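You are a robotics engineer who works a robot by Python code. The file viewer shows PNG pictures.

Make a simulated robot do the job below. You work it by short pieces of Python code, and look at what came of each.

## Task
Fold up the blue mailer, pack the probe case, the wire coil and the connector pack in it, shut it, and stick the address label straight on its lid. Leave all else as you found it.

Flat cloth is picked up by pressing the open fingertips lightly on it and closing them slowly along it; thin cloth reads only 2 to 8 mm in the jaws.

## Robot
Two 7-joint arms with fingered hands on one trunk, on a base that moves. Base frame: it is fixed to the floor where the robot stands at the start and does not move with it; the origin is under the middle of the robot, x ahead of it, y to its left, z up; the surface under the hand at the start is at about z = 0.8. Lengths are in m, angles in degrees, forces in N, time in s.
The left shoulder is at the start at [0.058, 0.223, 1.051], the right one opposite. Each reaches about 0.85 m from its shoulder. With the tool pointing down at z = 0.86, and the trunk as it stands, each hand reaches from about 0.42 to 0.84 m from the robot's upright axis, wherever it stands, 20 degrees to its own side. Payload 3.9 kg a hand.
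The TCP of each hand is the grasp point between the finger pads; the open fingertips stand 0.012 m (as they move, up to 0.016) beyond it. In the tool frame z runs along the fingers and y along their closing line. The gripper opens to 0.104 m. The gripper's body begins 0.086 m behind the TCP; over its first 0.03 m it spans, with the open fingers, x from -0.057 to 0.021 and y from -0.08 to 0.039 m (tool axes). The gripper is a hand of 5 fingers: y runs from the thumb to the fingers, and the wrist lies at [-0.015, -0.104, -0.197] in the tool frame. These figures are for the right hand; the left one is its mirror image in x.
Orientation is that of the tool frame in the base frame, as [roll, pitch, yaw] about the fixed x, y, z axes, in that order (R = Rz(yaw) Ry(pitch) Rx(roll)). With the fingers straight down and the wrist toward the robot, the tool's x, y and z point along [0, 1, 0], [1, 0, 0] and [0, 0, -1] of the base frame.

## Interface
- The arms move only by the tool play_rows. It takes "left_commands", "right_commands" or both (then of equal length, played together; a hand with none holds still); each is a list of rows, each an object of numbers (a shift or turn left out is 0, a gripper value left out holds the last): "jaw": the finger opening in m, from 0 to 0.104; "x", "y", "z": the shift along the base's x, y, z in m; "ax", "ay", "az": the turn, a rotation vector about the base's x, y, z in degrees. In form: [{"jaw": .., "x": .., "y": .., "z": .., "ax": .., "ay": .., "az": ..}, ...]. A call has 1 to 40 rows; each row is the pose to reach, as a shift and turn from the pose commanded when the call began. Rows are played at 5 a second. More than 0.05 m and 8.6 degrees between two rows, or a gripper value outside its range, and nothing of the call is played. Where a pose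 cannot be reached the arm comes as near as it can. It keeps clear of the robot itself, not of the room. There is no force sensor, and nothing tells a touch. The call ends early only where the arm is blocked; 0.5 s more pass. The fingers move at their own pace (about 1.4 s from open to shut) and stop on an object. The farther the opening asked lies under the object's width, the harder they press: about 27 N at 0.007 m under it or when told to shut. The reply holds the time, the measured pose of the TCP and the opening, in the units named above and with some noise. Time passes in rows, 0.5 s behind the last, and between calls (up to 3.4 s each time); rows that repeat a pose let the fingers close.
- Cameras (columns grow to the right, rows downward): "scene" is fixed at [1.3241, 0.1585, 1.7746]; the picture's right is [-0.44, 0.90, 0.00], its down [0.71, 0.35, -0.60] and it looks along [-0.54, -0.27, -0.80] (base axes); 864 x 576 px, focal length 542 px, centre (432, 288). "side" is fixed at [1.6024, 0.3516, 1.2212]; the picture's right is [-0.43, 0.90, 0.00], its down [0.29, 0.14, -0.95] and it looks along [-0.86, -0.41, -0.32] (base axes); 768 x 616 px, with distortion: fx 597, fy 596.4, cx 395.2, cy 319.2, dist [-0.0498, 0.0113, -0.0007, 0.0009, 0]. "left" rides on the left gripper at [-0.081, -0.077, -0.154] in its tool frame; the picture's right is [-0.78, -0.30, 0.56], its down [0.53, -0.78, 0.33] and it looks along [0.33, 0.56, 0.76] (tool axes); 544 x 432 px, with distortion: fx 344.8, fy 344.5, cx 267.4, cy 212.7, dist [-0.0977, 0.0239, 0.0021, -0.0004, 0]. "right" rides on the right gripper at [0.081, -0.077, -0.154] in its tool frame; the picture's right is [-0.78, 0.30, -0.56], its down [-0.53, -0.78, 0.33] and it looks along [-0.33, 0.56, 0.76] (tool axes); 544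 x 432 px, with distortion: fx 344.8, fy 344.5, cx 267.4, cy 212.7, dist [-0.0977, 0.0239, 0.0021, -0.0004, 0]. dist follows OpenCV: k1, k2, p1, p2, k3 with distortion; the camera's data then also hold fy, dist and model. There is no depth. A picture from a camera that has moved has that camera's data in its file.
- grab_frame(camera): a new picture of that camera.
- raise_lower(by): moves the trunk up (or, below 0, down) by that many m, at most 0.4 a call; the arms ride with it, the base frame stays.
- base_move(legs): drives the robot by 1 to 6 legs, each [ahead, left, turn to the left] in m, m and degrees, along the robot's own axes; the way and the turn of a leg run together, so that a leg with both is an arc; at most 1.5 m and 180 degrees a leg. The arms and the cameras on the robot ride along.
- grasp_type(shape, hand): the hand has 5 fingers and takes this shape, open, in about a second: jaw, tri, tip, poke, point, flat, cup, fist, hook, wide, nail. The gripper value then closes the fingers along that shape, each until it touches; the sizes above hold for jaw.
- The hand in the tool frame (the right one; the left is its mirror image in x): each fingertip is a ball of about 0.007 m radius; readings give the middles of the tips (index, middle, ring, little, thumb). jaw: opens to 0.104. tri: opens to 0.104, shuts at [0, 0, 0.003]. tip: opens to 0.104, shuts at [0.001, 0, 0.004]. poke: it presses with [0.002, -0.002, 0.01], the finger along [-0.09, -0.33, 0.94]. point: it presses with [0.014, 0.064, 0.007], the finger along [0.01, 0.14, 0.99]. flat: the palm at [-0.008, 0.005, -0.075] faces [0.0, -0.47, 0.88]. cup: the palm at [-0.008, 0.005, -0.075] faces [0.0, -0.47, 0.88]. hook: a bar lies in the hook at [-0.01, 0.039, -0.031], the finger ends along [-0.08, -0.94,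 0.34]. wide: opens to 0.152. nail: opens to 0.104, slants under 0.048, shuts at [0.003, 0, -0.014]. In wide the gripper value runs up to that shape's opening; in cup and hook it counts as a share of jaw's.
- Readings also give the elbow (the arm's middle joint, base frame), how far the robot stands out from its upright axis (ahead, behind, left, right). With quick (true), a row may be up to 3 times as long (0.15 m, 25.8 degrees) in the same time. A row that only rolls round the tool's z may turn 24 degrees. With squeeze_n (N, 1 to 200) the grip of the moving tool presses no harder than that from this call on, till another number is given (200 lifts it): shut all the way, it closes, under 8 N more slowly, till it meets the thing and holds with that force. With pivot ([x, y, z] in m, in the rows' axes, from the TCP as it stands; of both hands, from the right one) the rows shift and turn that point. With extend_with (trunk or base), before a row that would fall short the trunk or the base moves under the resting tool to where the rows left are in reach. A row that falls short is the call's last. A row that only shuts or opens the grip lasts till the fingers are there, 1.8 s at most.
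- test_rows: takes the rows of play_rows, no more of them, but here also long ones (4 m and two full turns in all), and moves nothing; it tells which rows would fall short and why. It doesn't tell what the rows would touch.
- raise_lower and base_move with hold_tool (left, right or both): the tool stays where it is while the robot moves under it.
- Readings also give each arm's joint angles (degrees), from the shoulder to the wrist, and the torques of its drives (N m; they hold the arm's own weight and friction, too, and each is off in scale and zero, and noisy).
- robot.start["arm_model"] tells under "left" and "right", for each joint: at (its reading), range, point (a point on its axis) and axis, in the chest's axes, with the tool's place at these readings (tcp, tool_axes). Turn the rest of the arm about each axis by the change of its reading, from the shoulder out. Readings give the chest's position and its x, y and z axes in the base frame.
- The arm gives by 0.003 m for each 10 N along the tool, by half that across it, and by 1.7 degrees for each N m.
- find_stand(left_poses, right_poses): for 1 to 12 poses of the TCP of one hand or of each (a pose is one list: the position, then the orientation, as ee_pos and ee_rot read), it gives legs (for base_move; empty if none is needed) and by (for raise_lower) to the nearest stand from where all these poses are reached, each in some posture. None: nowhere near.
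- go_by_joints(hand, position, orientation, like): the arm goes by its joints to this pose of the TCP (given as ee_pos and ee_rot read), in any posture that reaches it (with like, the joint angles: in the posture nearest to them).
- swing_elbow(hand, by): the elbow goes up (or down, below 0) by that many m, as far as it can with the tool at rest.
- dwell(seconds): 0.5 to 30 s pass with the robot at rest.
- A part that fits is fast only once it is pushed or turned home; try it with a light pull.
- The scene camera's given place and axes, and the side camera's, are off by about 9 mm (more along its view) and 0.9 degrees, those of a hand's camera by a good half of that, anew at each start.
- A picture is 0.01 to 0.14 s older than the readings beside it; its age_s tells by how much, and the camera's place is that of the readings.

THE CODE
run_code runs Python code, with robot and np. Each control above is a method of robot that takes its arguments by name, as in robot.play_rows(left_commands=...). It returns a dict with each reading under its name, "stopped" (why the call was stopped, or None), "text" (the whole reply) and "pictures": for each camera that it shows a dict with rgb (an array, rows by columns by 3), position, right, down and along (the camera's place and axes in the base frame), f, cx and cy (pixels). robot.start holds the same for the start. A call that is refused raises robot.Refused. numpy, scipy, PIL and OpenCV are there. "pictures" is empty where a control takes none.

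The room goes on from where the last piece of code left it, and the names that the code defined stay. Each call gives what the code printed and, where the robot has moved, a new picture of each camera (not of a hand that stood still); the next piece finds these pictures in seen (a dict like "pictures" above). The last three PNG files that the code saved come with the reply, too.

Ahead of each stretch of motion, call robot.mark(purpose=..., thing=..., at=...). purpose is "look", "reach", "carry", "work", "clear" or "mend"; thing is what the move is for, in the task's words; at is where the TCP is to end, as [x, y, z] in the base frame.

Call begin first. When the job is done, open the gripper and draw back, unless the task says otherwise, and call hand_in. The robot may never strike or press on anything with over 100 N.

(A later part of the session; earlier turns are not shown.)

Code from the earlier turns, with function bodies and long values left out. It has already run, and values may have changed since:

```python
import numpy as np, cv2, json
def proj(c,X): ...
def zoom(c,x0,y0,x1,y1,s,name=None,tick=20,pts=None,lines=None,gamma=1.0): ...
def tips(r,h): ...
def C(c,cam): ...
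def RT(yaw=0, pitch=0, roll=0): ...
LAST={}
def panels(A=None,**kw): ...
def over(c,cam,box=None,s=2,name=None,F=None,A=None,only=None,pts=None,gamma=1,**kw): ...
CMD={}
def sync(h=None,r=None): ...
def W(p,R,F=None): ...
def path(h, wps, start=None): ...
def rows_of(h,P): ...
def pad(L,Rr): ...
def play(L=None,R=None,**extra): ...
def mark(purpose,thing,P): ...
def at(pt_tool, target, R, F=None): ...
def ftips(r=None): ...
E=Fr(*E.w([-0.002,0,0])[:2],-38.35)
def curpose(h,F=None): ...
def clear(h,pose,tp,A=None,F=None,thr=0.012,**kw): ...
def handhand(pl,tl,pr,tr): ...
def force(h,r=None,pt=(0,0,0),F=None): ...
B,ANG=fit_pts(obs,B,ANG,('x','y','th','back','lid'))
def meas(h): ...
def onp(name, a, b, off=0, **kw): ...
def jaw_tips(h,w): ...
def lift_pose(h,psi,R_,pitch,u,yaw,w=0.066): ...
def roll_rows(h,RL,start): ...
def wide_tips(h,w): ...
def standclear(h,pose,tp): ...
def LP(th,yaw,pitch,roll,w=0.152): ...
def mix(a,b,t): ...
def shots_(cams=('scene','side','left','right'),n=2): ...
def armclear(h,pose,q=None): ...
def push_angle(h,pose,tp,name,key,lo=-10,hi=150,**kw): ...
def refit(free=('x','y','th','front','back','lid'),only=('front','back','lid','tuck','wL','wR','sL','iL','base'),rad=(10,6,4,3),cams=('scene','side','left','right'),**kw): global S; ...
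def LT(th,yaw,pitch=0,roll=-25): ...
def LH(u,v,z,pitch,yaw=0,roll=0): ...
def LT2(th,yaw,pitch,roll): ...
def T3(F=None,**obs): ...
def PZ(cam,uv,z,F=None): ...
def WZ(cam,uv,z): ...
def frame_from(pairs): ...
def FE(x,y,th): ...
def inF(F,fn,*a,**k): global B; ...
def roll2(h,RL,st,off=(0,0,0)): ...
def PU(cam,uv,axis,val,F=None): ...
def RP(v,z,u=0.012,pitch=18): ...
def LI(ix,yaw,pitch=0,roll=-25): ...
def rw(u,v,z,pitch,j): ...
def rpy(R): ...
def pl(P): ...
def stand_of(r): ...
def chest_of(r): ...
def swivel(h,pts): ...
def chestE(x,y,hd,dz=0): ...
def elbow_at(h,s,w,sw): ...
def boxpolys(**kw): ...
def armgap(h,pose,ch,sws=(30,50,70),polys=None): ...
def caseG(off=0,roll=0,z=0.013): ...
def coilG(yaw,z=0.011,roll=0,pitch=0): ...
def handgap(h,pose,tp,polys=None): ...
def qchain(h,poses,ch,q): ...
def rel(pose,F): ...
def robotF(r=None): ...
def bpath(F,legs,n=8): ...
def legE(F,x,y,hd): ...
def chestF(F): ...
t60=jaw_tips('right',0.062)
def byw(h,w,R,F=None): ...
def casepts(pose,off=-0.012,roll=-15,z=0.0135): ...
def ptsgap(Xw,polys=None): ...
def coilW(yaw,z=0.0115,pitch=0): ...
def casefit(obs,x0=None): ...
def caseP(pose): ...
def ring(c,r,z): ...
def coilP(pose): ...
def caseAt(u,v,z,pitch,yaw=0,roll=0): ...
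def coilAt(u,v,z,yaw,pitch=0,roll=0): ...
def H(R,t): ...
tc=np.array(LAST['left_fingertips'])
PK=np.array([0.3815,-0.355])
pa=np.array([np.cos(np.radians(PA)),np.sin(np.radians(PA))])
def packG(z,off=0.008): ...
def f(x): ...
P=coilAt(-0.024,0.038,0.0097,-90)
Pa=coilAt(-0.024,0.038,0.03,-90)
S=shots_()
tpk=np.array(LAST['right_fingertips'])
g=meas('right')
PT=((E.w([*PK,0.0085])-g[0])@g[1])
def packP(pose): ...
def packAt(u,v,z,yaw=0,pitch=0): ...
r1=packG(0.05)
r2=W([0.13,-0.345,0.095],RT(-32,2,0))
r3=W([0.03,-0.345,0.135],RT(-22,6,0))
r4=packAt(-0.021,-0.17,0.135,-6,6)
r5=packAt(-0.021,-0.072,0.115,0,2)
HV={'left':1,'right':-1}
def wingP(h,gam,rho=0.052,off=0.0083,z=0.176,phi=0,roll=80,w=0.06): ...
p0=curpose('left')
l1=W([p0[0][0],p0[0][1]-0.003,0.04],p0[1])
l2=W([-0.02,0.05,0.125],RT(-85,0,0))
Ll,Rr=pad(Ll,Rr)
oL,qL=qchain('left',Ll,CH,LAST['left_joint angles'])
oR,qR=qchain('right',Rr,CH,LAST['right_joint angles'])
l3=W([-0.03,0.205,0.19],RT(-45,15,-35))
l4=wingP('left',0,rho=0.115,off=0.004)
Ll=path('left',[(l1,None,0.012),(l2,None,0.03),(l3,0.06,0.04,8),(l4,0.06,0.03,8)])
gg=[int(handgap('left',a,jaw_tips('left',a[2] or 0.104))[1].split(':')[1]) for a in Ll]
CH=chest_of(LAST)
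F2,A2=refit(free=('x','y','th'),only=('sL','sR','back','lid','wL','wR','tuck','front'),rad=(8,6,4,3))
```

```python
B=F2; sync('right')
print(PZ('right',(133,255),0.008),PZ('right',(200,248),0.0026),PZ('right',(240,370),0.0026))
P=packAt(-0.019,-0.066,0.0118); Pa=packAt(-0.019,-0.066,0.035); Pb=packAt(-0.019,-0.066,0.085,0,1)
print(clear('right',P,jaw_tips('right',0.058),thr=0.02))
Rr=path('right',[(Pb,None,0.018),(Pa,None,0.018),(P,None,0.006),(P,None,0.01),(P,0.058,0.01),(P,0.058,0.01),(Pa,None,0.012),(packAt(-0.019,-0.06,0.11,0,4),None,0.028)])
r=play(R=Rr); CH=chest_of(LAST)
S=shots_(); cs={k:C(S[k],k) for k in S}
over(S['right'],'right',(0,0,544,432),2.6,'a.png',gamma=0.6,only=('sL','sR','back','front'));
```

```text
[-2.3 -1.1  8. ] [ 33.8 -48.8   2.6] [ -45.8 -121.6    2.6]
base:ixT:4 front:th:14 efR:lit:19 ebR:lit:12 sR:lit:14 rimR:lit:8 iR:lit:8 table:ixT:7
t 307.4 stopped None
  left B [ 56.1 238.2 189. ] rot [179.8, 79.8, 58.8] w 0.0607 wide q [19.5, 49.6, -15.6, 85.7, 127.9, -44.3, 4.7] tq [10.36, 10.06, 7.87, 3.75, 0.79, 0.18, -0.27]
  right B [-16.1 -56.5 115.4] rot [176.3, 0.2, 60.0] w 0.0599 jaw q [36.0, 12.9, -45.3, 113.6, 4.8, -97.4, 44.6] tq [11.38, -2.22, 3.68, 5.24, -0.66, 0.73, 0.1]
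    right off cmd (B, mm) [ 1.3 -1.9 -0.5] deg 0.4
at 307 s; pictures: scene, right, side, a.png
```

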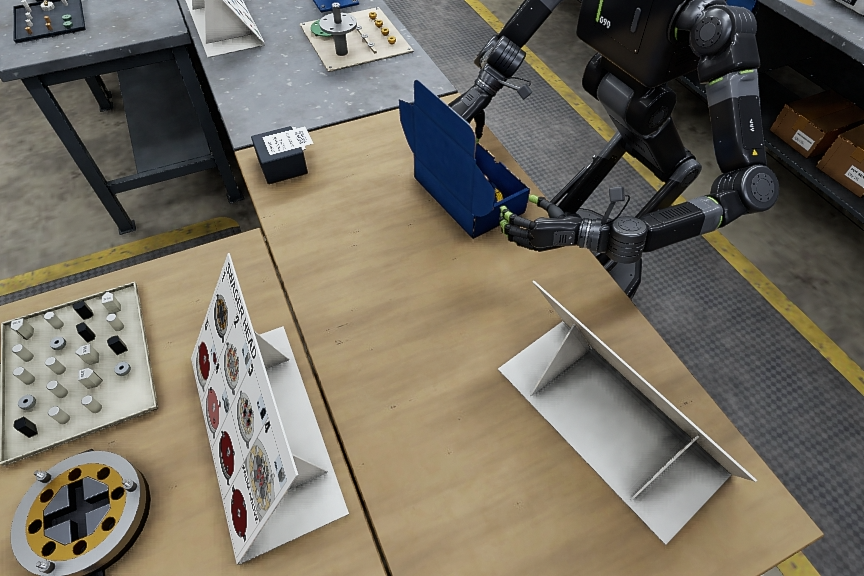

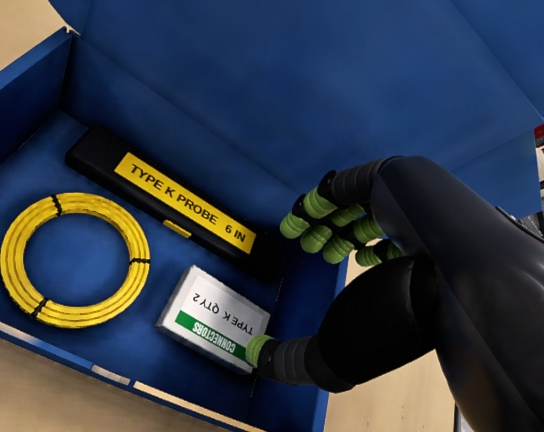

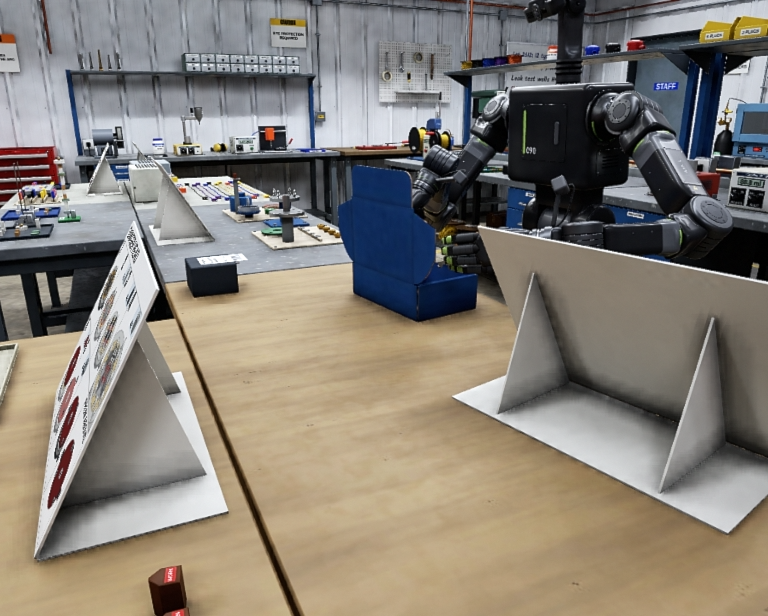

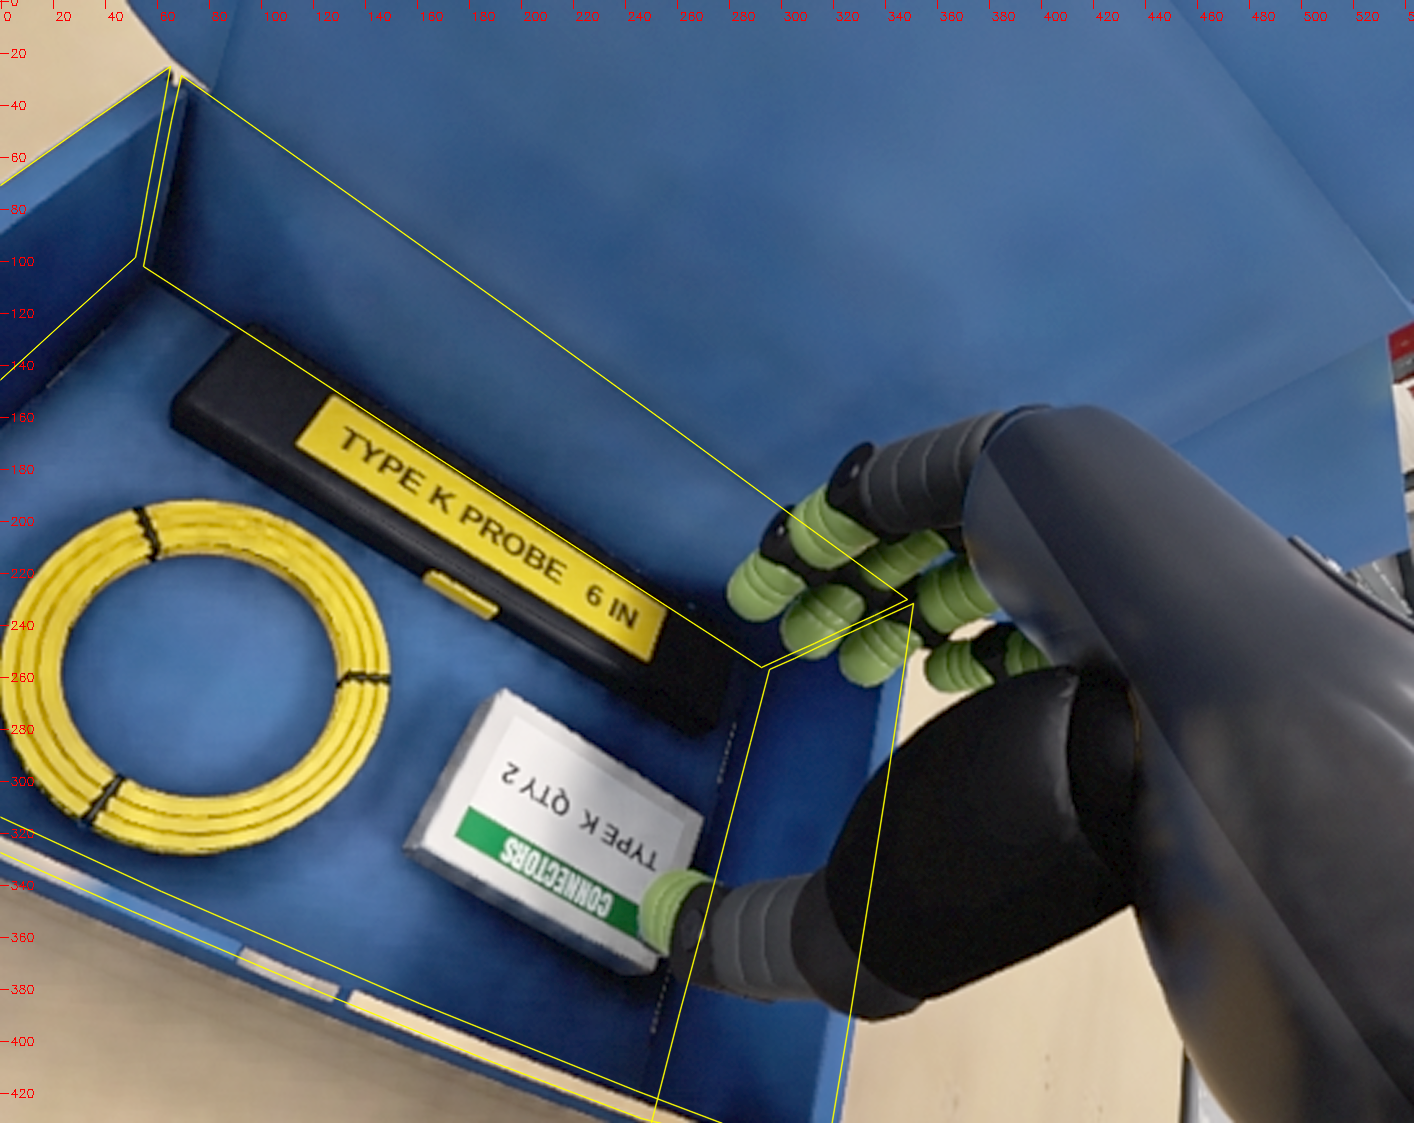

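```python
S=shots_(n=6); cs={k:C(S[k],k) for k in S}
zoom(S['right'],200,230,330,420,7,'a.png',gamma=0.45,tick=10)
print('pack top',[PZ('right',uv,0.0196) for uv in[(193,264),(270.5,314),(162,323)]],'bottom',[PZ('right',uv,0.0026) for uv in[(155,327),(250,374.5)]])
print('slots',[PZ('right',uv,0.0026) for uv in[(282.5,278),(276,300),(256.5,376),(251,396),(27,140),(19,148)]])
print('case',[PZ('right',uv,0.0026) for uv in[(66,163),(271,283)]],'coil',[PZ('right',uv,0.003) for uv in[(70,329),(45,324),(20,308)]])
print('front top inner',[PZ('right',uv,0.078) for uv in[(134,380),(230,420),(20,328)]])
```

```text
pack top [array([ 10.6, -31. ,  19.6]), array([   5.5, -110.2,   19.6]), array([-39.8, -28.1,  19.6])] bottom [array([-40.1, -28.9,   2.6]), array([ -42.2, -116.9,    2.6])]
slots [array([  52.1, -122.5,    2.6]), array([  28.1, -122. ,    2.6]), array([ -41.2, -123.3,    2.6]), array([ -57.1, -123.3,    2.6]), array([ 37.3, 121. ,   2.6]), array([ 28.3, 120.9,   2.6])]
case [array([38. , 89.5,  2.6]), array([  40.9, -111.8,    2.6])] coil [array([-65.2,  22.1,   3. ]), array([-68.8,  36.9,   3. ]), array([-66.6,  54.8,   3. ])]
front top inner [array([-85.3, -12.2,  78. ]), array([-85.9, -69. ,  78. ]), array([-84.6,  43.9,  78. ])]
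at 307 s; pictures: a.png
```

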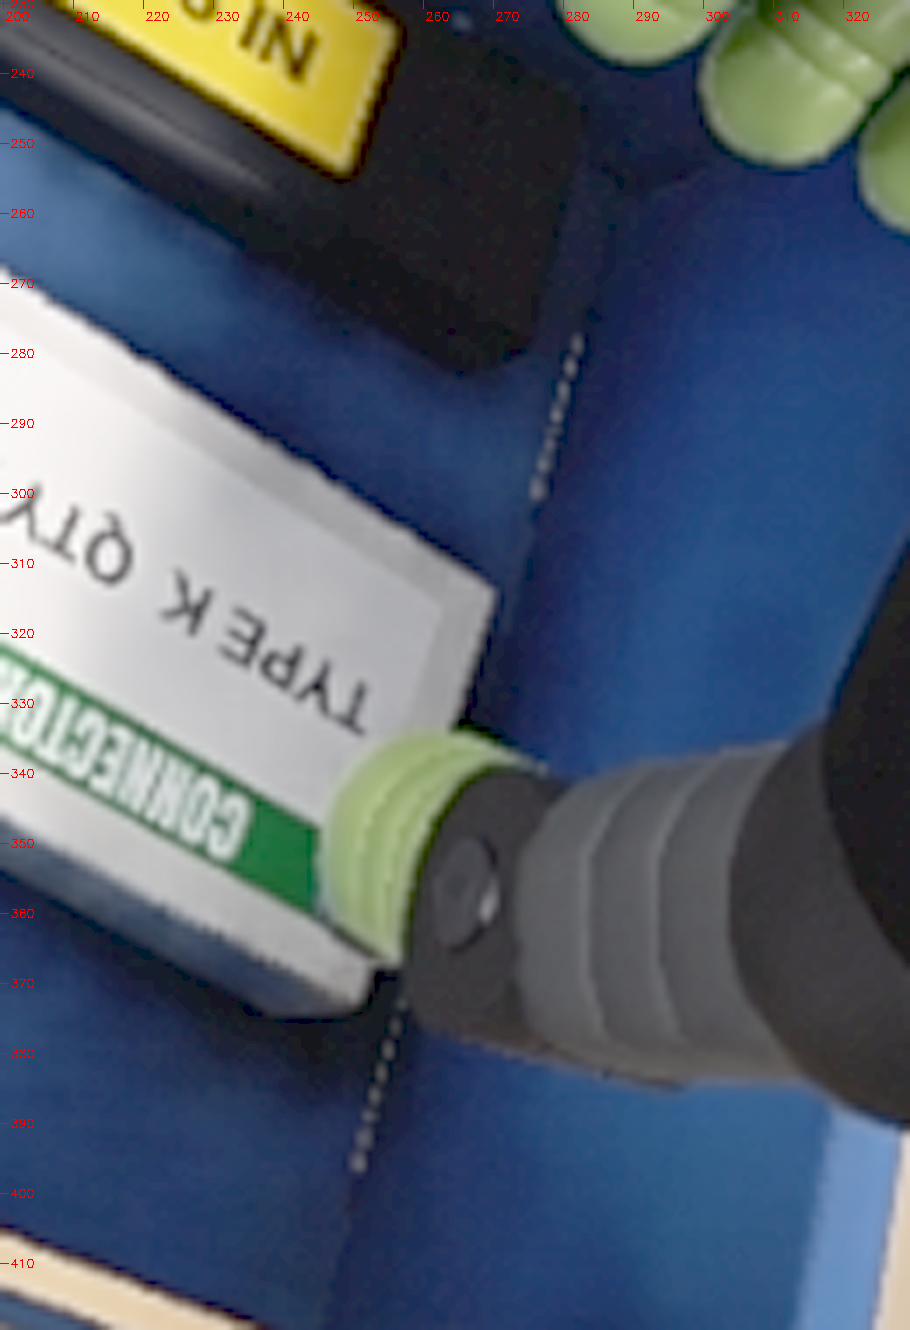

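```python
F2,A2=refit(free=('x','y','th','lid','tuck','wL','wR'),only=('sL','sR','back','lid','wL','wR','tuck','front'),rad=(8,6,4,3))
cs={k:C(S[k],k) for k in S}
print(onp('tuck',318,0,A=A2),onp('tuck',390,0,A=A2),B.l(F2.w(onp('tuck',318,40,A=A2))))
def holdP(h,v,z=0.2485,u=0.081,pitch=8): return W([u,v,z],RT(0,pitch,0))
t50=jaw_tips('right',0.05)
r1=W([0.0,-0.02,0.22],RT(0,18,0)); r2=W([0.02,0.025,0.315],RT(0,28,0)); r3=holdP('right',0.04,0.318,0.078,24); r4=holdP('right',0.04)
Rr=path('right',[(r1,0.05,0.035),(r2,None,0.035),(r3,None,0.025),(r4,None,0.02)])
oR,qR=qchain('right',Rr,CH,LAST['right_joint angles'])
for b,y in zip(Rr,oR): print(np.round(B.l(b[0])*1000),clear('right',b,t50,thr=0.02),armgap('right',b,CH)[::2],y)
print(np.round(qR),clear('right',r4,jaw_tips('right',0.0),thr=0.012))
t=robot.test_rows(right_commands=rows_of('right',Rr)); print(t['text'][:100])
```

```text
fit {'x': np.float64(0.3632), 'y': np.float64(-0.2077), 'th': np.float64(-29.425), 'lid': np.float64(-0.9907), 'tuck': np.float64(-2.9449), 'wL': np.float64(1.1189), 'wR': np.float64(0.0114)} n 311 med 0.45
E [ 0.1817 -0.0613] 8.9 shift in B [ 1.8 -0.3] 0.4
[0.08374914 0.         0.23847623] [0.08869089 0.         0.31030644] [0.08528592 0.0403232  0.23847623]
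[-13. -46. 142.]  (377, 166) (0, 17, 38)
[ -9. -37. 168.]  (371, 171) (0, 16, 44)
[ -4. -29. 194.]  (366, 174) (0, 16, 51)
[  0. -20. 220.]  (363, 166) (0, 15, 59)
[  5.  -9. 244.]  (365, 156) (0, 16, 69)
[ 10.   3. 267.]  (369, 147) (0, 18, 81)
[ 15.  14. 291.]  (374, 142) (0, 21, 92)
[ 20.  25. 315.]  (380, 139) (0, 24, 100)
[ 39.  30. 316.] tuck:ixT:11 (402, 140) (0, 28, 102)
[ 59.  35. 317.] tuck:ixT:10 (424, 142) (0, 31, 101)
[ 78.  40. 318.]  (446, 146) (0, 34, 100)
[ 79.  40. 301.]  (455, 146) (0, 35, 99)
[ 80.  40. 283.] tuck:lit:13 (465, 147) (0, 34, 97)
[ 80.  40. 266.] tuck:lit:8 (475, 141) (0, 34, 96)
[ 81.  40. 248.] tuck:palm:4 (487, 126) (0, 33, 95)
[ 97.  10. -92.  88.  51. -78.  80.] lid:thT:0 tuck:thT:-2
every row is in reach
right fingertips at the last pose, as now bent (base frame): [[0.488, -0.226,
at 307 s; pictures: scene, side
```

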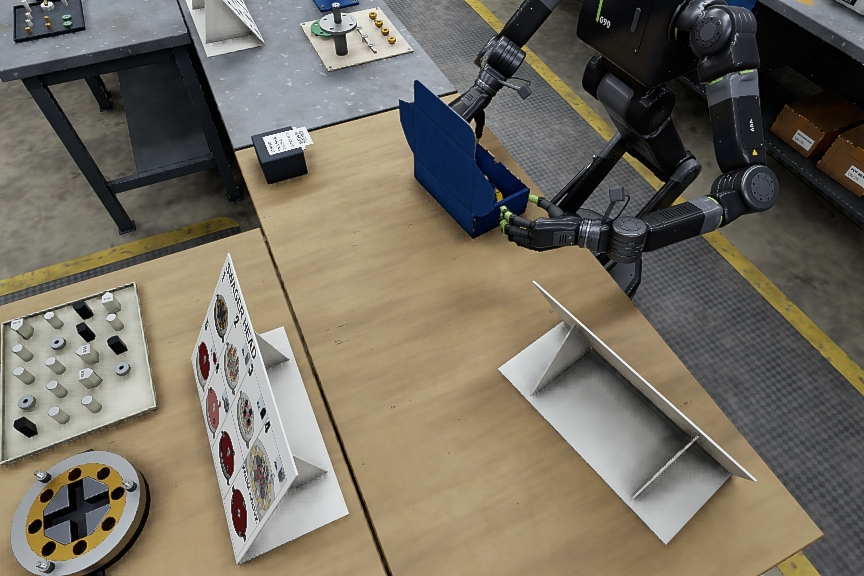

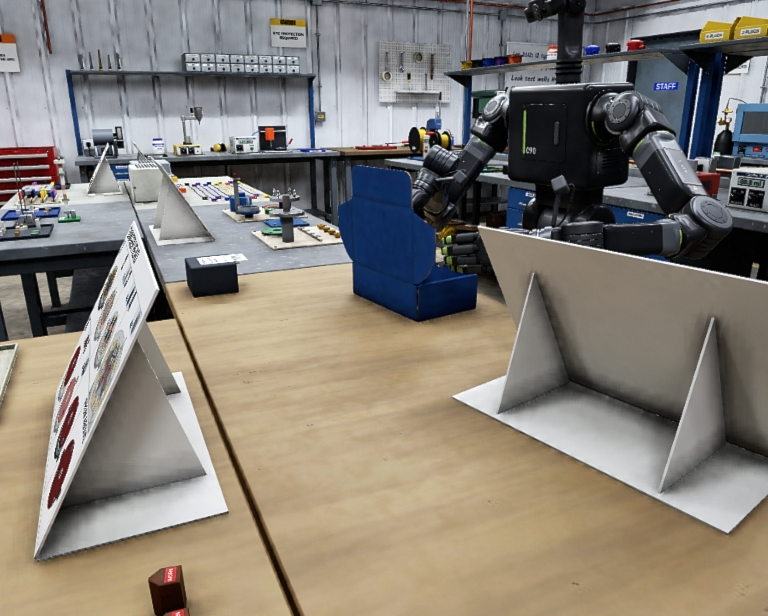

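```python
B=F2; ANG.update(lid=-1,tuck=-3)
r1=W([0.0,-0.02,0.22],RT(0,18,0)); r2=W([0.02,0.025,0.325],RT(0,28,0)); r3=holdP('right',0.04,0.326,0.086,20); r3b=holdP('right',0.04,0.295,0.087,10); r4=holdP('right',0.04,0.2505,0.084,3)
Rr=path('right',[(r1,0.05,0.035),(r2,None,0.035),(r3,None,0.025),(r3b,None,0.016),(r4,None,0.016),(r4,0.0,0.01),(r4,0.0,0.01)])
print([clear('right',b,t50,thr=0.012) for b in Rr[:-2]])
sync('left')
Ll=[(CMD['left'][0],CMD['left'][1],None)]*9+path('left',[(wingP('left',0,rho=0.10,off=0.022),None,0.01),(wingP('left',0,rho=0.053,off=0.019),None,0.012)])
print([clear('left',b,jaw_tips('left',0.06),thr=0.012) for b in Ll[9:]],handhand(Ll[-1],t60,r4,t50))
mark('reach','blue mailer, lid',r4)
r=play(L=Ll,R=Rr); CH=chest_of(LAST); ftips(); print(force('right'),force('left'))
S=shots_(); cs={k:C(S[k],k) for k in S}
over(S['right'],'right',(0,0,544,432),2.6,'a.png',gamma=0.6,only=('sL','lid','wL','tuck','front'))
over(S['left'],'left',(0,0,544,432),2.6,'b.png',gamma=0.6,only=('sL','lid','wL','tuck','front'));
```

```text
['', '', '', '', '', '', '', '', '', '', '', '', '', '', 'tuck:lit:10', 'tuck:lit:6']
['', '', '', 'wL:ixT:10', 'wL:ixT:9', 'wL:ixT:8'] LringT-RixT:115
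t 314.4 stopped None
  left B [ 58.9 173.8 186.9] rot [179.0, 80.2, 59.5] w 0.0609 wide q [21.8, 46.7, -22.5, 92.1, 120.5, -33.6, 11.8] tq [10.71, 8.85, 7.32, 4.25, 0.54, 0.19, -0.25]
  right B [ 82.6  42.6 247.9] rot [177.1, 0.3, 60.6] w 0.0001 jaw q [73.6, 0.6, -58.4, 82.6, 27.5, -96.4, 55.2] tq [15.3, -1.32, 5.83, 3.36, -0.73, 0.31, 0.04]
    left off cmd (B, mm) [-3.9 -1.  -0.8] deg 0.3
    right off cmd (B, mm) [-1.4  2.6 -2.6] deg 0.3
  left tips B: ix [ 95.8 168.9 192.4] mid [ 96.  171.2 175. ] th [ 21.  170.9 186.3] tool ix/th [-0.0061, 0.0369, 0.0039] [0.0, -0.0379, 0.003]
  right tips B: ix [ 86.5  49.2 244. ] mid [ 86.8  32.1 245.6] th [ 74.7  43.8 245.3] tool ix/th [0.0066, 0.0037, 0.0041] [0.0012, -0.008, 0.0022]
(array([ 1. , -0.5, -3.7]), 2.4) (array([ 1.1, -2.4,  1.1]), 2.4)
at 314 s; pictures: scene, right, left, side, a.png, b.png
```

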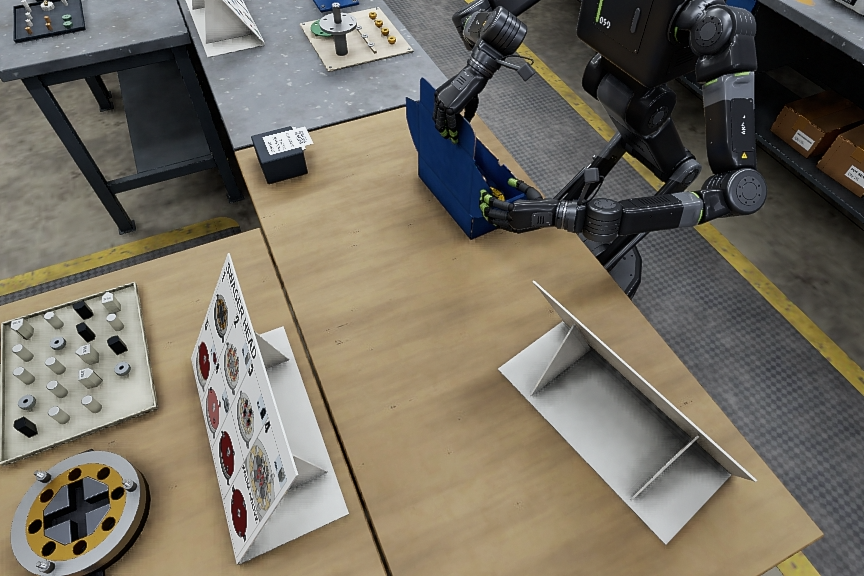

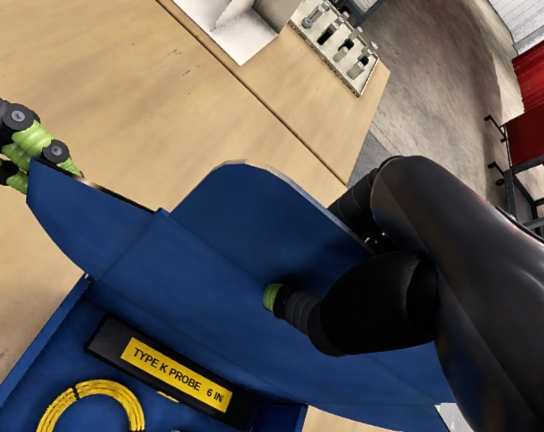

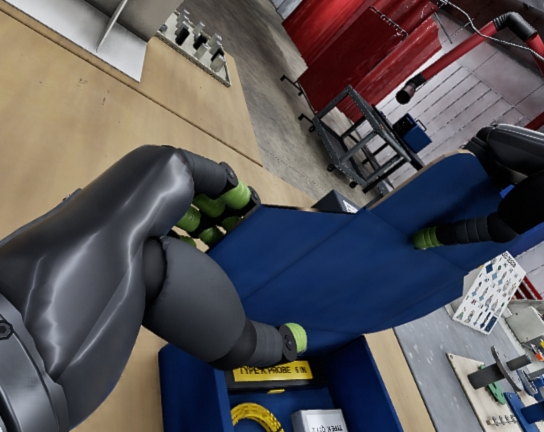

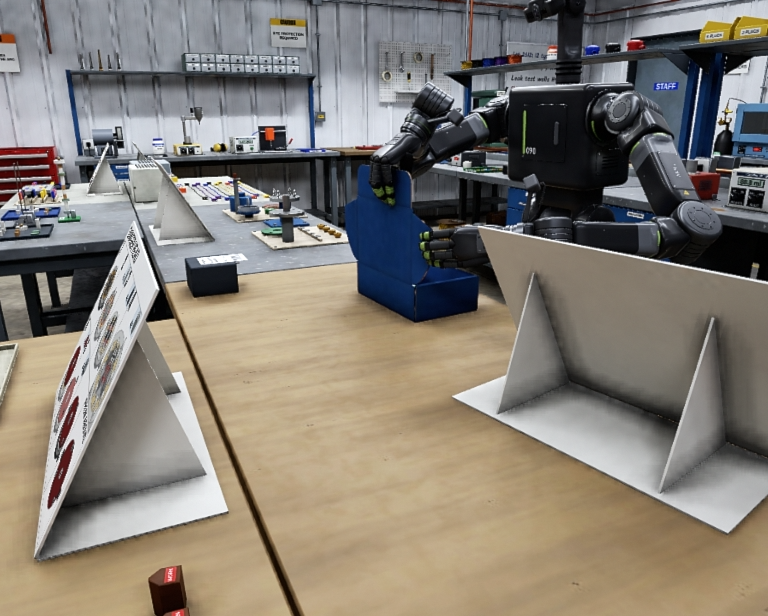

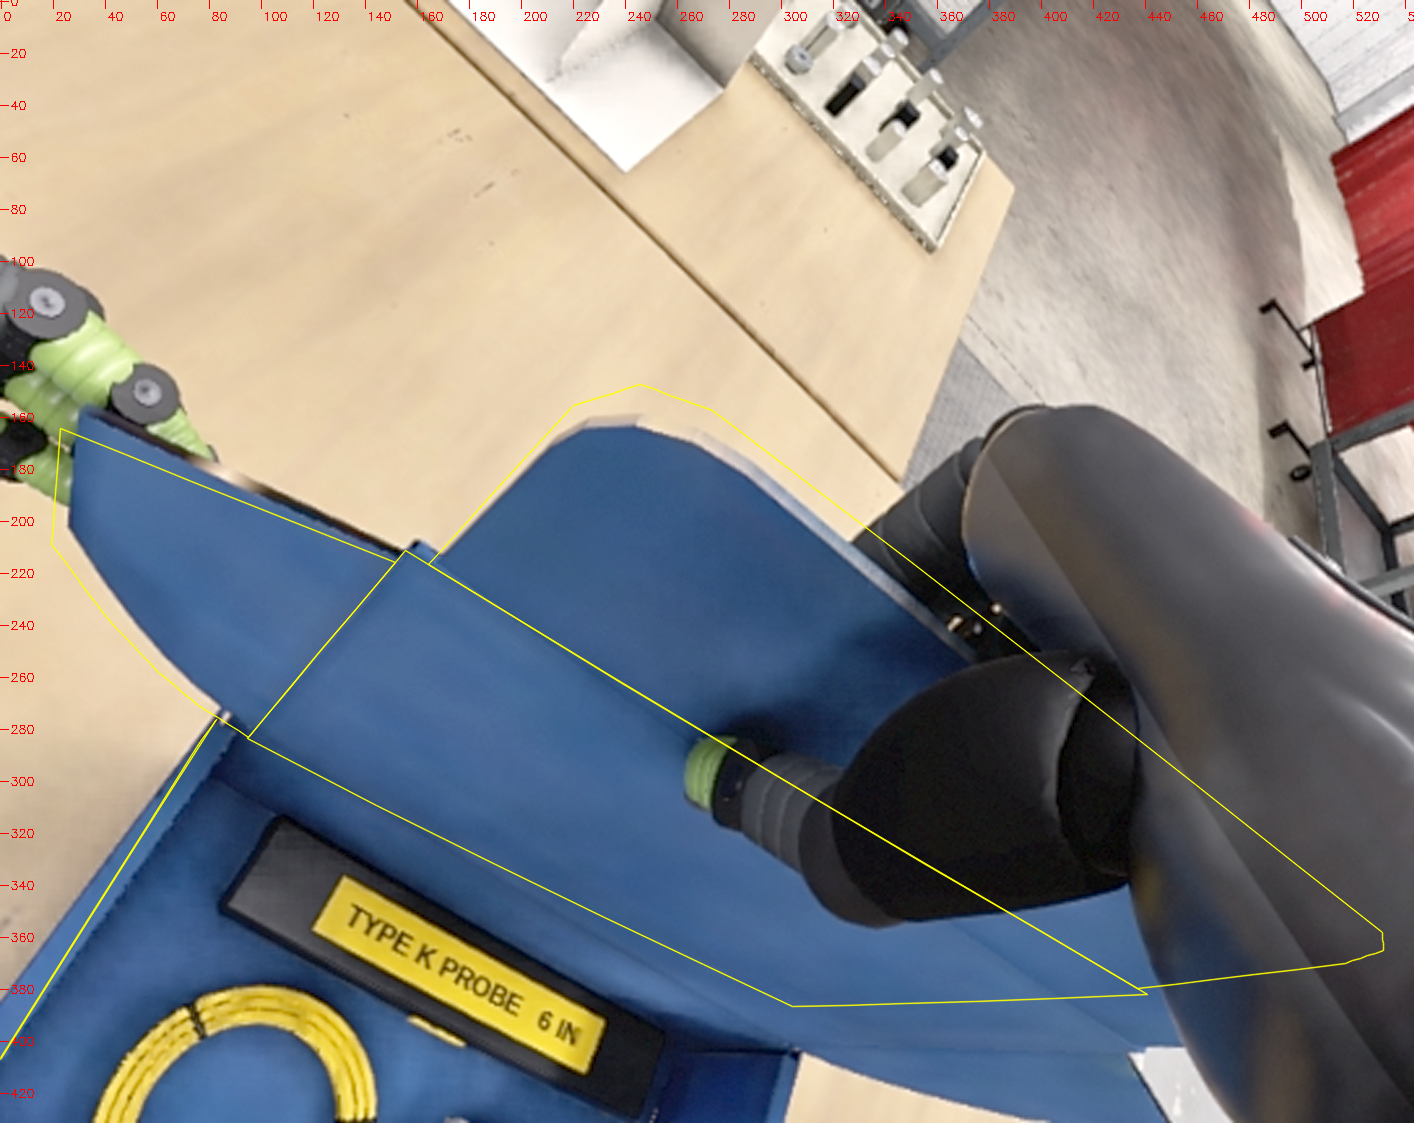

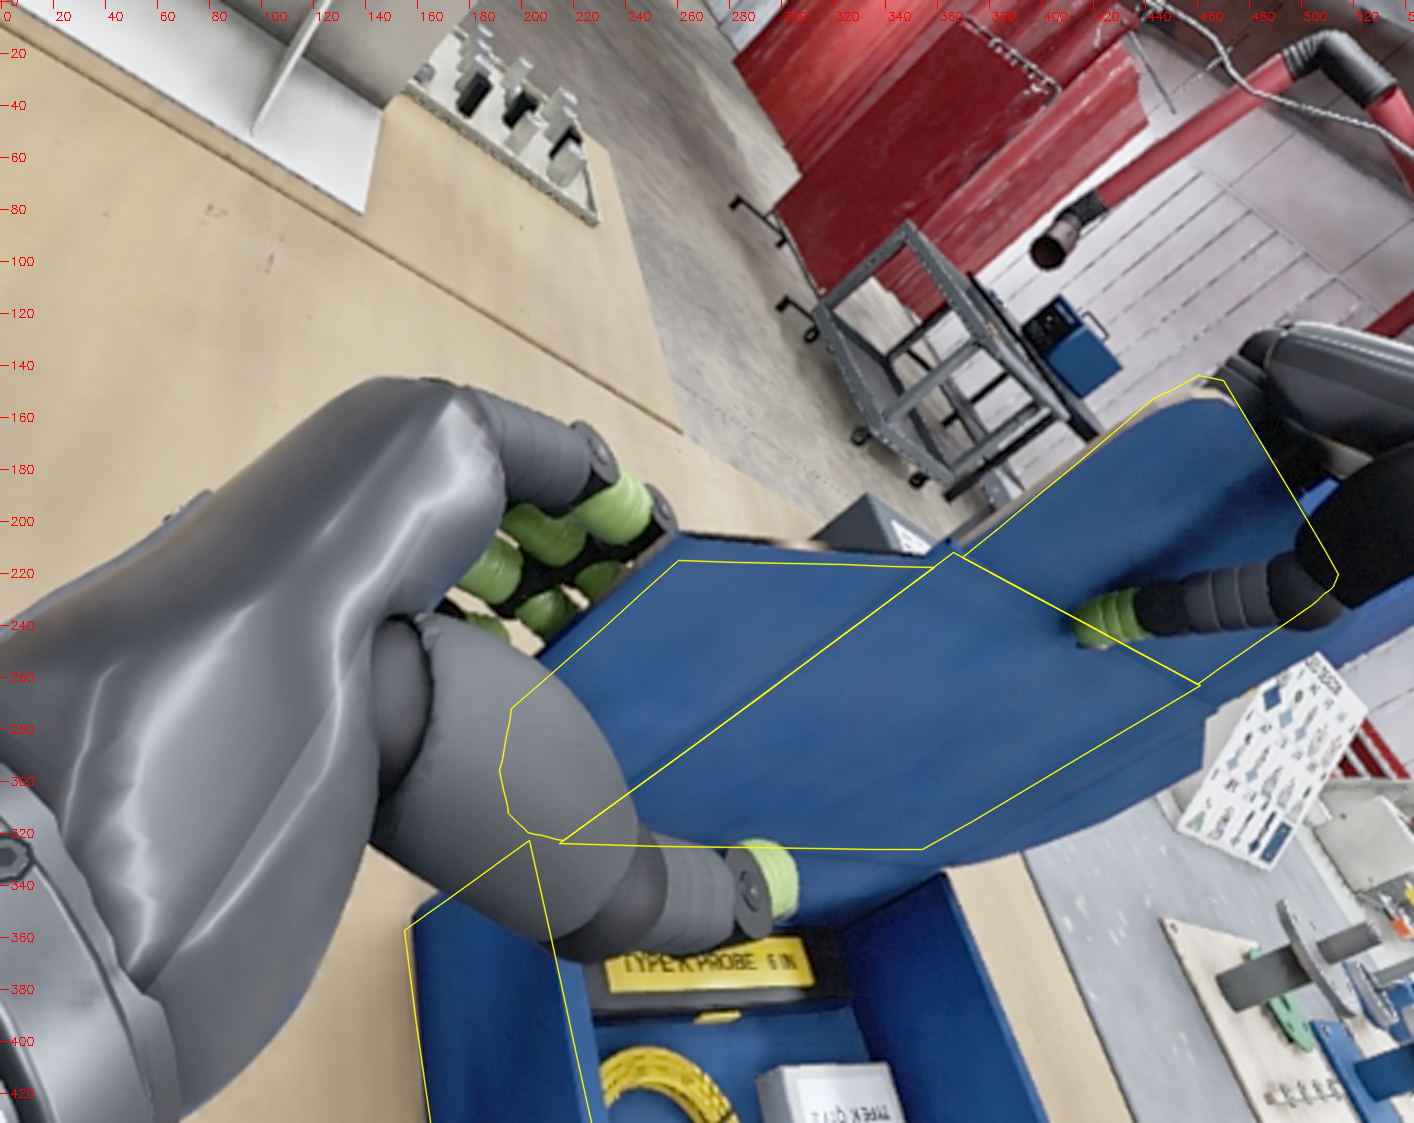

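```python
shots_()
cs={k:C(S[k],k) for k in S}
F2,A2=refit(free=('x','y','th','lid','tuck','wL','wR'),only=('sL','sR','back','lid','wL','wR','tuck','front'))
print(F2.__dict__,A2)
```

```text
fit {'x': np.float64(0.3626), 'y': np.float64(-0.2012), 'th': np.float64(-33.5375), 'lid': np.float64(-0.1627), 'tuck': np.float64(-1.343), 'wL': np.float64(2.8324), 'wR': np.float64(-0.1105)} n 275 med 0.41
E [ 0.1772 -0.0565] 4.8 shift in B [-3.7  5.4] -4.1
{'o': array([ 0.36262372, -0.20117206,  0.8       ]), 'th': np.float64(-33.53745635209995), 'R': array([[ 0.83352482,  0.55248201,  0.        ],
       [-0.55248201,  0.83352482, -0.        ],
       [-0.        ,  0.        ,  1.        ]])} {'front': 88.5, 'back': 90, 'lid': np.float64(-0.16270328920331714), 'tuck': np.float64(-1.3429649045694114), 'efL': 90, 'efR': 90, 'ebL': 90, 'ebR': 90, 'sL': 90, 'sR': 90, 'rL': 180, 'rR': 180, 'wL': np.float64(2.8323915302577736), 'wR': np.float64(-0.1105480290300071)}
at 314 s; pictures: none, as the robot has not moved
```

```python
B=F2
ftips()
for h in ('left','right'):
    p,R=curpose(h); print(h,np.round(p*1000,1),np.round(R,3).tolist(), np.round(B.l(meas(h)[0])*1000,1))
```

```text
  left tips B: ix [ 87.5 170.1 192.4] mid [ 87.6 172.4 175. ] th [ 12.8 166.8 186.3] tool ix/th [-0.0061, 0.0369, 0.0039] [0.0, -0.0379, 0.003]
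  right tips B: ix [ 86.9  50.1 244. ] mid [ 88.4  33.1 245.6] th [ 75.5  43.9 245.3] tool ix/th [0.0066, 0.0037, 0.0041] [0.0012, -0.008, 0.0022]
left [ 54.3 173.7 187.7] [[-0.012, 0.997, 0.071], [0.173, 0.072, -0.982], [-0.985, 0.0, -0.174]] [ 50.4 172.4 186.9]
right [ 85.   40.8 250.5] [[-0.072, 0.996, 0.052], [0.997, 0.072, 0.004], [0.0, 0.052, -0.999]] [ 83.5  43.3 247.9]
at 314 s; pictures: none, as the robot has not moved
```

```python
def bbox_of(cam,m=60):
    P=np.vstack(list(panels().values())); uv=proj(cs[cam],B.w(P)); return uv.min(0),uv.max(0)
for cam in ('scene','side'):
    print(cam,bbox_of(cam))
```

```text
scene (array([404.74308871,  75.93516528]), array([529.62017231, 239.50038662]))
side (array([343.94663894, 164.01935798]), array([477.08451218, 321.83982253]))
at 314 s; pictures: none, as the robot has not moved
```

```python
over(S['scene'],'scene',(360,30,600,270),4,'a.png',only=('sL','sR','back','lid','wL','wR','tuck','front'))
over(S['side'],'side',(290,110,560,360),4,'b.png',only=('sL','sR','back','lid','wL','wR','tuck','front'))
over(S['left'],'left',None,2,'c.png',only=('sL','sR','back','lid','wL','wR','tuck','front'))
```

```text
at 314 s; pictures: a.png, b.png, c.png
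```

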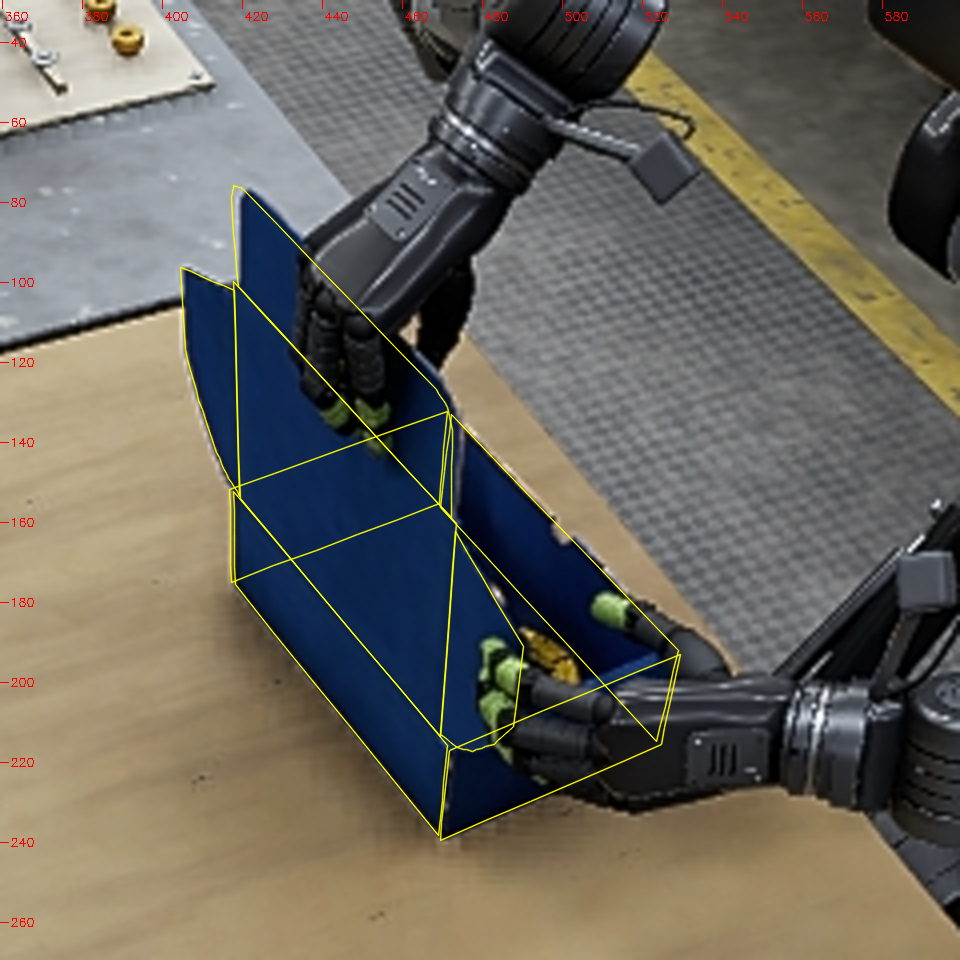

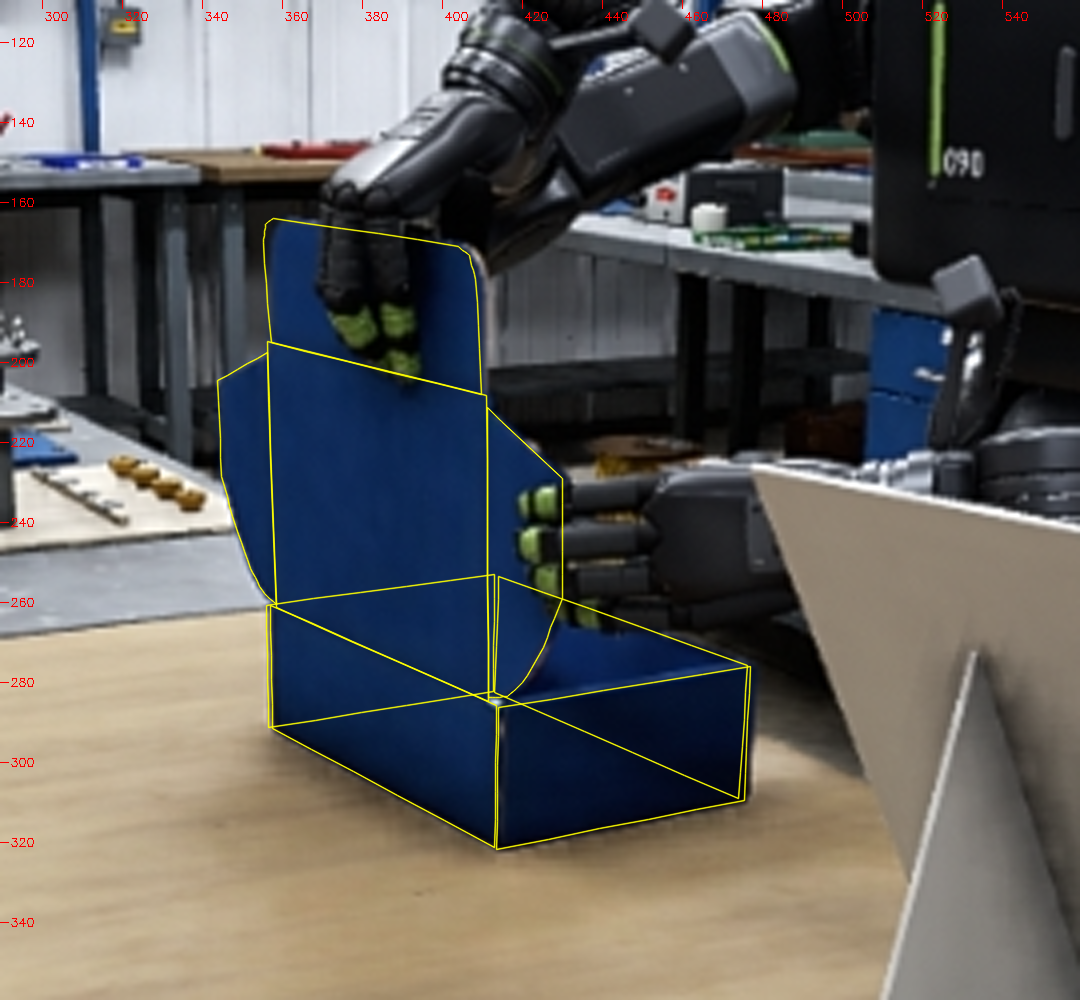

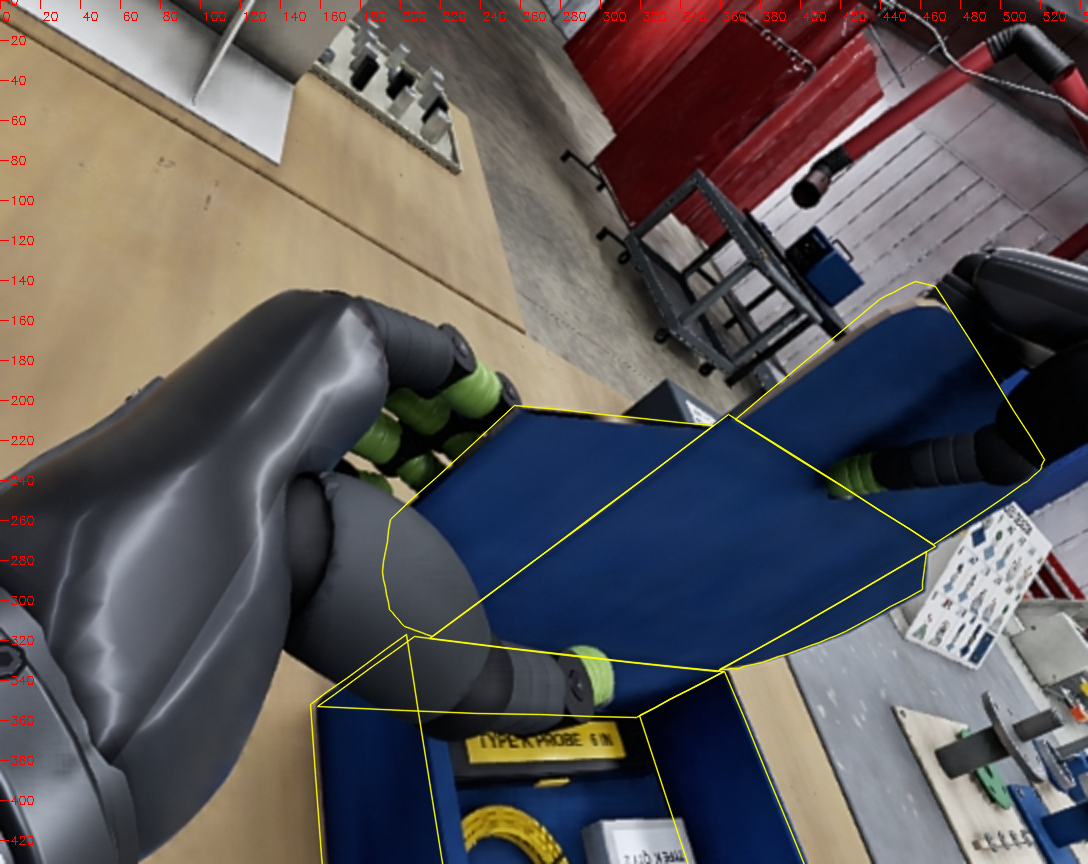

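```python
ANG.update(lid=0,tuck=-1.5)
CH=chest_of(LAST)
tl=tips(LAST,'left'); 
TL=np.array(LAST['left_fingertips']); TR_=np.array(LAST['right_fingertips'])
print(TL, jaw_tips('left',0.06))
for phiend in (10,20,30):
    print('phi',phiend)
    gs=[10,30,50,70,90,110,125,141]
    P=[wingP('left',g,phi=phiend*min(1,g/110)) for g in gs]
    qc,q=qchain('left',P,CH,np.array(LAST['left_joint angles']))
    for g,p,k in zip(gs,P,qc):
        print(g,np.round(B.l(p[0])*1000),k,clear('left',p,TL,wL=g,thr=0.008),'|',handhand(p,TL,meas('right'),TR_),armgap('left',p,CH), push_angle('left',p,TL,'wL','wL',hi=170))
print(force('left'),force('right'))
```

```text
[[-0.0061  0.0369  0.0039]
 [ 0.0114  0.0371  0.0046]
 [ 0.0267  0.0382  0.0001]
 [ 0.0435  0.0387 -0.0131]
 [ 0.     -0.0379  0.003 ]] [[-5.97037037e-03  3.66444444e-02  3.65925926e-03]
 [ 1.12185185e-02  3.71370370e-02  3.75925926e-03]
 [ 2.69962963e-02  3.78148148e-02  2.96296296e-05]
 [ 4.31629630e-02  3.89851852e-02 -1.34962963e-02]
 [-2.22222222e-05 -3.81777778e-02  2.71481481e-03]]
phi 10
10 [ 43. 174. 188.] (0, 52, 49) wL:ixT:-1 | LixT-RixT:116 (474, 154, 182, 138) (np.float64(11.0), 'ixT', array([ 80., 170., 193.]))
30 [ 25. 169. 188.] (0, 46, 46) wL:ixT:-2 | LixT-RixT:115 (451, 177, 192, 140) (np.float64(32.0), 'ixT', array([ 62., 166., 193.]))
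50 [  9. 159. 188.] (0, 40, 45) wL:ixT:-3 | LixT-RixT:110 (429, 200, 198, 144) (np.float64(53.0), 'ixT', array([ 47., 157., 193.]))
70 [ -2. 143. 188.] (0, 35, 45) wL:ixT:-3 | LixT-RixT:103 (409, 222, 188, 146) (np.float64(73.0), 'ixT', array([ 35., 142., 193.]))
90 [ -8. 125. 188.] (0, 32, 44) wL:ixT:-4 | LixT-RthT:92 (393, 241, 173, 148) (np.float64(93.0), 'ixT', array([ 29., 125., 193.]))
110 [ -8. 105. 188.] (0, 30, 42) wL:ixT:-3 | LixT-RthT:79 (384, 256, 156, 149) (np.float64(113.0), 'ixT', array([ 30., 107., 193.]))
125 [ -3.  92. 188.] (0, 30, 40) wL:ixT:-3 | LixT-RthT:68 (386, 260, 146, 147) (np.float64(128.0), 'ixT', array([ 34.,  94., 193.]))
141 [  5.  80. 188.] (0, 31, 38) wL:ixT:-3 | LixT-RthT:58 (391, 261, 135, 144) (np.float64(143.0), 'ixT', array([ 42.,  82., 193.]))
phi 20
10 [ 43. 173. 188.] (0, 51, 50) wL:ixT:-1 | LixT-RixT:116 (471, 158, 182, 139) (np.float64(11.0), 'ixT', array([ 80., 169., 193.]))
30 [ 25. 167. 188.] (0, 43, 49) wL:ixT:-2 | LixT-RixT:115 (442, 187, 193, 141) (np.float64(32.0), 'ixT', array([ 62., 166., 193.]))
50 [ 10. 156. 188.] (0, 37, 50) wL:ixT:-3 | LixT-RixT:110 (413, 217, 193, 146) (np.float64(53.0), 'ixT', array([ 47., 157., 193.]))
70 [ -2. 139. 188.] (0, 31, 52) wL:ixT:-3 | LixT-RixT:103 (388, 245, 177, 151) (np.float64(73.0), 'ixT', array([ 35., 142., 193.]))
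90 [ -7. 120. 188.] (0, 26, 46) wL:ixT:-3 | LixT-RthT:92 (369, 271, 161, 154) (np.float64(93.0), 'ixT', array([ 30., 125., 193.]))
110 [ -6.  99. 188.] (0, 24, 34) wL:ixT:-4 | LixT-RthT:79 (358, 292, 145, 155) (np.float64(113.0), 'ixT', array([ 30., 107., 193.]))
125 [ -2.  86. 188.] (0, 24, 31) wL:ixT:-3 | LixT-RthT:68 (360, 297, 135, 154) (np.float64(128.0), 'ixT', array([ 34.,  94., 193.]))
141 [  6.  74. 188.] (0, 26, 28) wL:ixT:-3 | LixT-RthT:57 (366, 299, 125, 150) (np.float64(144.0), 'ixT', array([ 43.,  82., 193.]))
phi 30
10 [ 43. 173. 188.] (0, 50, 51) wL:ixT:-1 | LixT-RixT:116 (467, 161, 182, 139) (np.float64(11.0), 'ixT', array([ 80., 169., 193.]))
30 [ 25. 166. 188.] (0, 41, 52) wL:ixT:-2 | LixT-RixT:115 (432, 197, 194, 143) (np.float64(32.0), 'ixT', array([ 62., 166., 193.]))
50 [ 10. 153. 188.] (0, 33, 57) wL:ixT:-2 | LixT-RixT:110 (398, 233, 184, 149) (np.float64(52.0), 'ixT', array([ 47., 157., 193.]))
70 [ -1. 135. 188.] (0, 26, 48) wL:ixT:-3 | LixT-RixT:103 (370, 268, 167, 155) (np.float64(73.0), 'ixT', array([ 36., 143., 193.]))
90 [ -6. 114. 188.] (0, 22, 32) wL:ixT:-3 | LixT-RthT:92 (349, 297, 151, 159) (np.float64(93.0), 'ixT', array([ 30., 125., 193.]))
110 [ -4.  93. 188.] (0, 20, 18) wL:ixT:-4 | LixT-RthT:79 (339, 325, 137, 160) (np.float64(113.0), 'ixT', array([ 31., 107., 193.]))
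125 [  1.  80. 188.] (0, 20, 16) wL:ixT:-4 | LixT-RthT:68 (343, 329, 129, 158) (np.float64(128.0), 'ixT', array([ 35.,  94., 193.]))
141 [  9.  68. 188.] (0, 22, 14) wL:ixT:-3 | LixT-RthT:57 (350, 327, 120, 155) (np.float64(144.0), 'ixT', array([ 43.,  82., 193.]))
(array([ 1.3, -2.3,  1.1]), 2.4) (array([ 1.1, -0.4, -3.7]), 2.4)
at 314 s; pictures: none, as the robot has not moved
```

```python
sync('left')
gs=[12,26,40,54,68,82,96,108,120,130]
PL=[(*wingP('left',g,phi=14*min(1,g/110)),None) for g in gs]
mark('work','left wing of the mailer lid: fold it inward',PL)
r=play(PL)
ftips(); print(force('left'),force('right'))
```

```text
t 317.0 stopped None
  left B [  0.5  87.5 188.5] rot [-179.4, 80.0, 71.4] w 0.0599 wide q [54.9, 62.6, -85.1, 115.8, 124.5, 20.8, 24.6] tq [11.66, 3.24, 8.42, 2.93, -0.44, 0.31, -0.34]
  right B [ 84.2  41.4 248.5] rot [177.2, 0.6, 60.7] w 0.0001 jaw q [73.7, 0.8, -58.4, 82.4, 27.7, -96.4, 54.8] tq [15.57, -4.84, 6.09, 4.51, -0.39, 1.24, 0.23]
    left off cmd (B, mm) [1.1 1.9 0.8] deg 0.4
  left tips B: ix [ 34.8  91.5 192.7] mid [ 37.1  94.2 176.4] th [-35.5  75.3 188. ] tool ix/th [-0.005, 0.0342, 0.0038] [0.0, -0.0379, 0.003]
  right tips B: ix [ 87.5  47.5 245. ] mid [ 89.2  30.5 245.9] th [ 74.9  41.  246.2] tool ix/th [0.0059, 0.0035, 0.0036] [0.0003, -0.0094, 0.0018]
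(array([ 4. , -6. ,  0.7]), 1.8) (array([ 1. ,  4.3, -2.7]), 3.0)
at 317 s; pictures: scene, left, side
```

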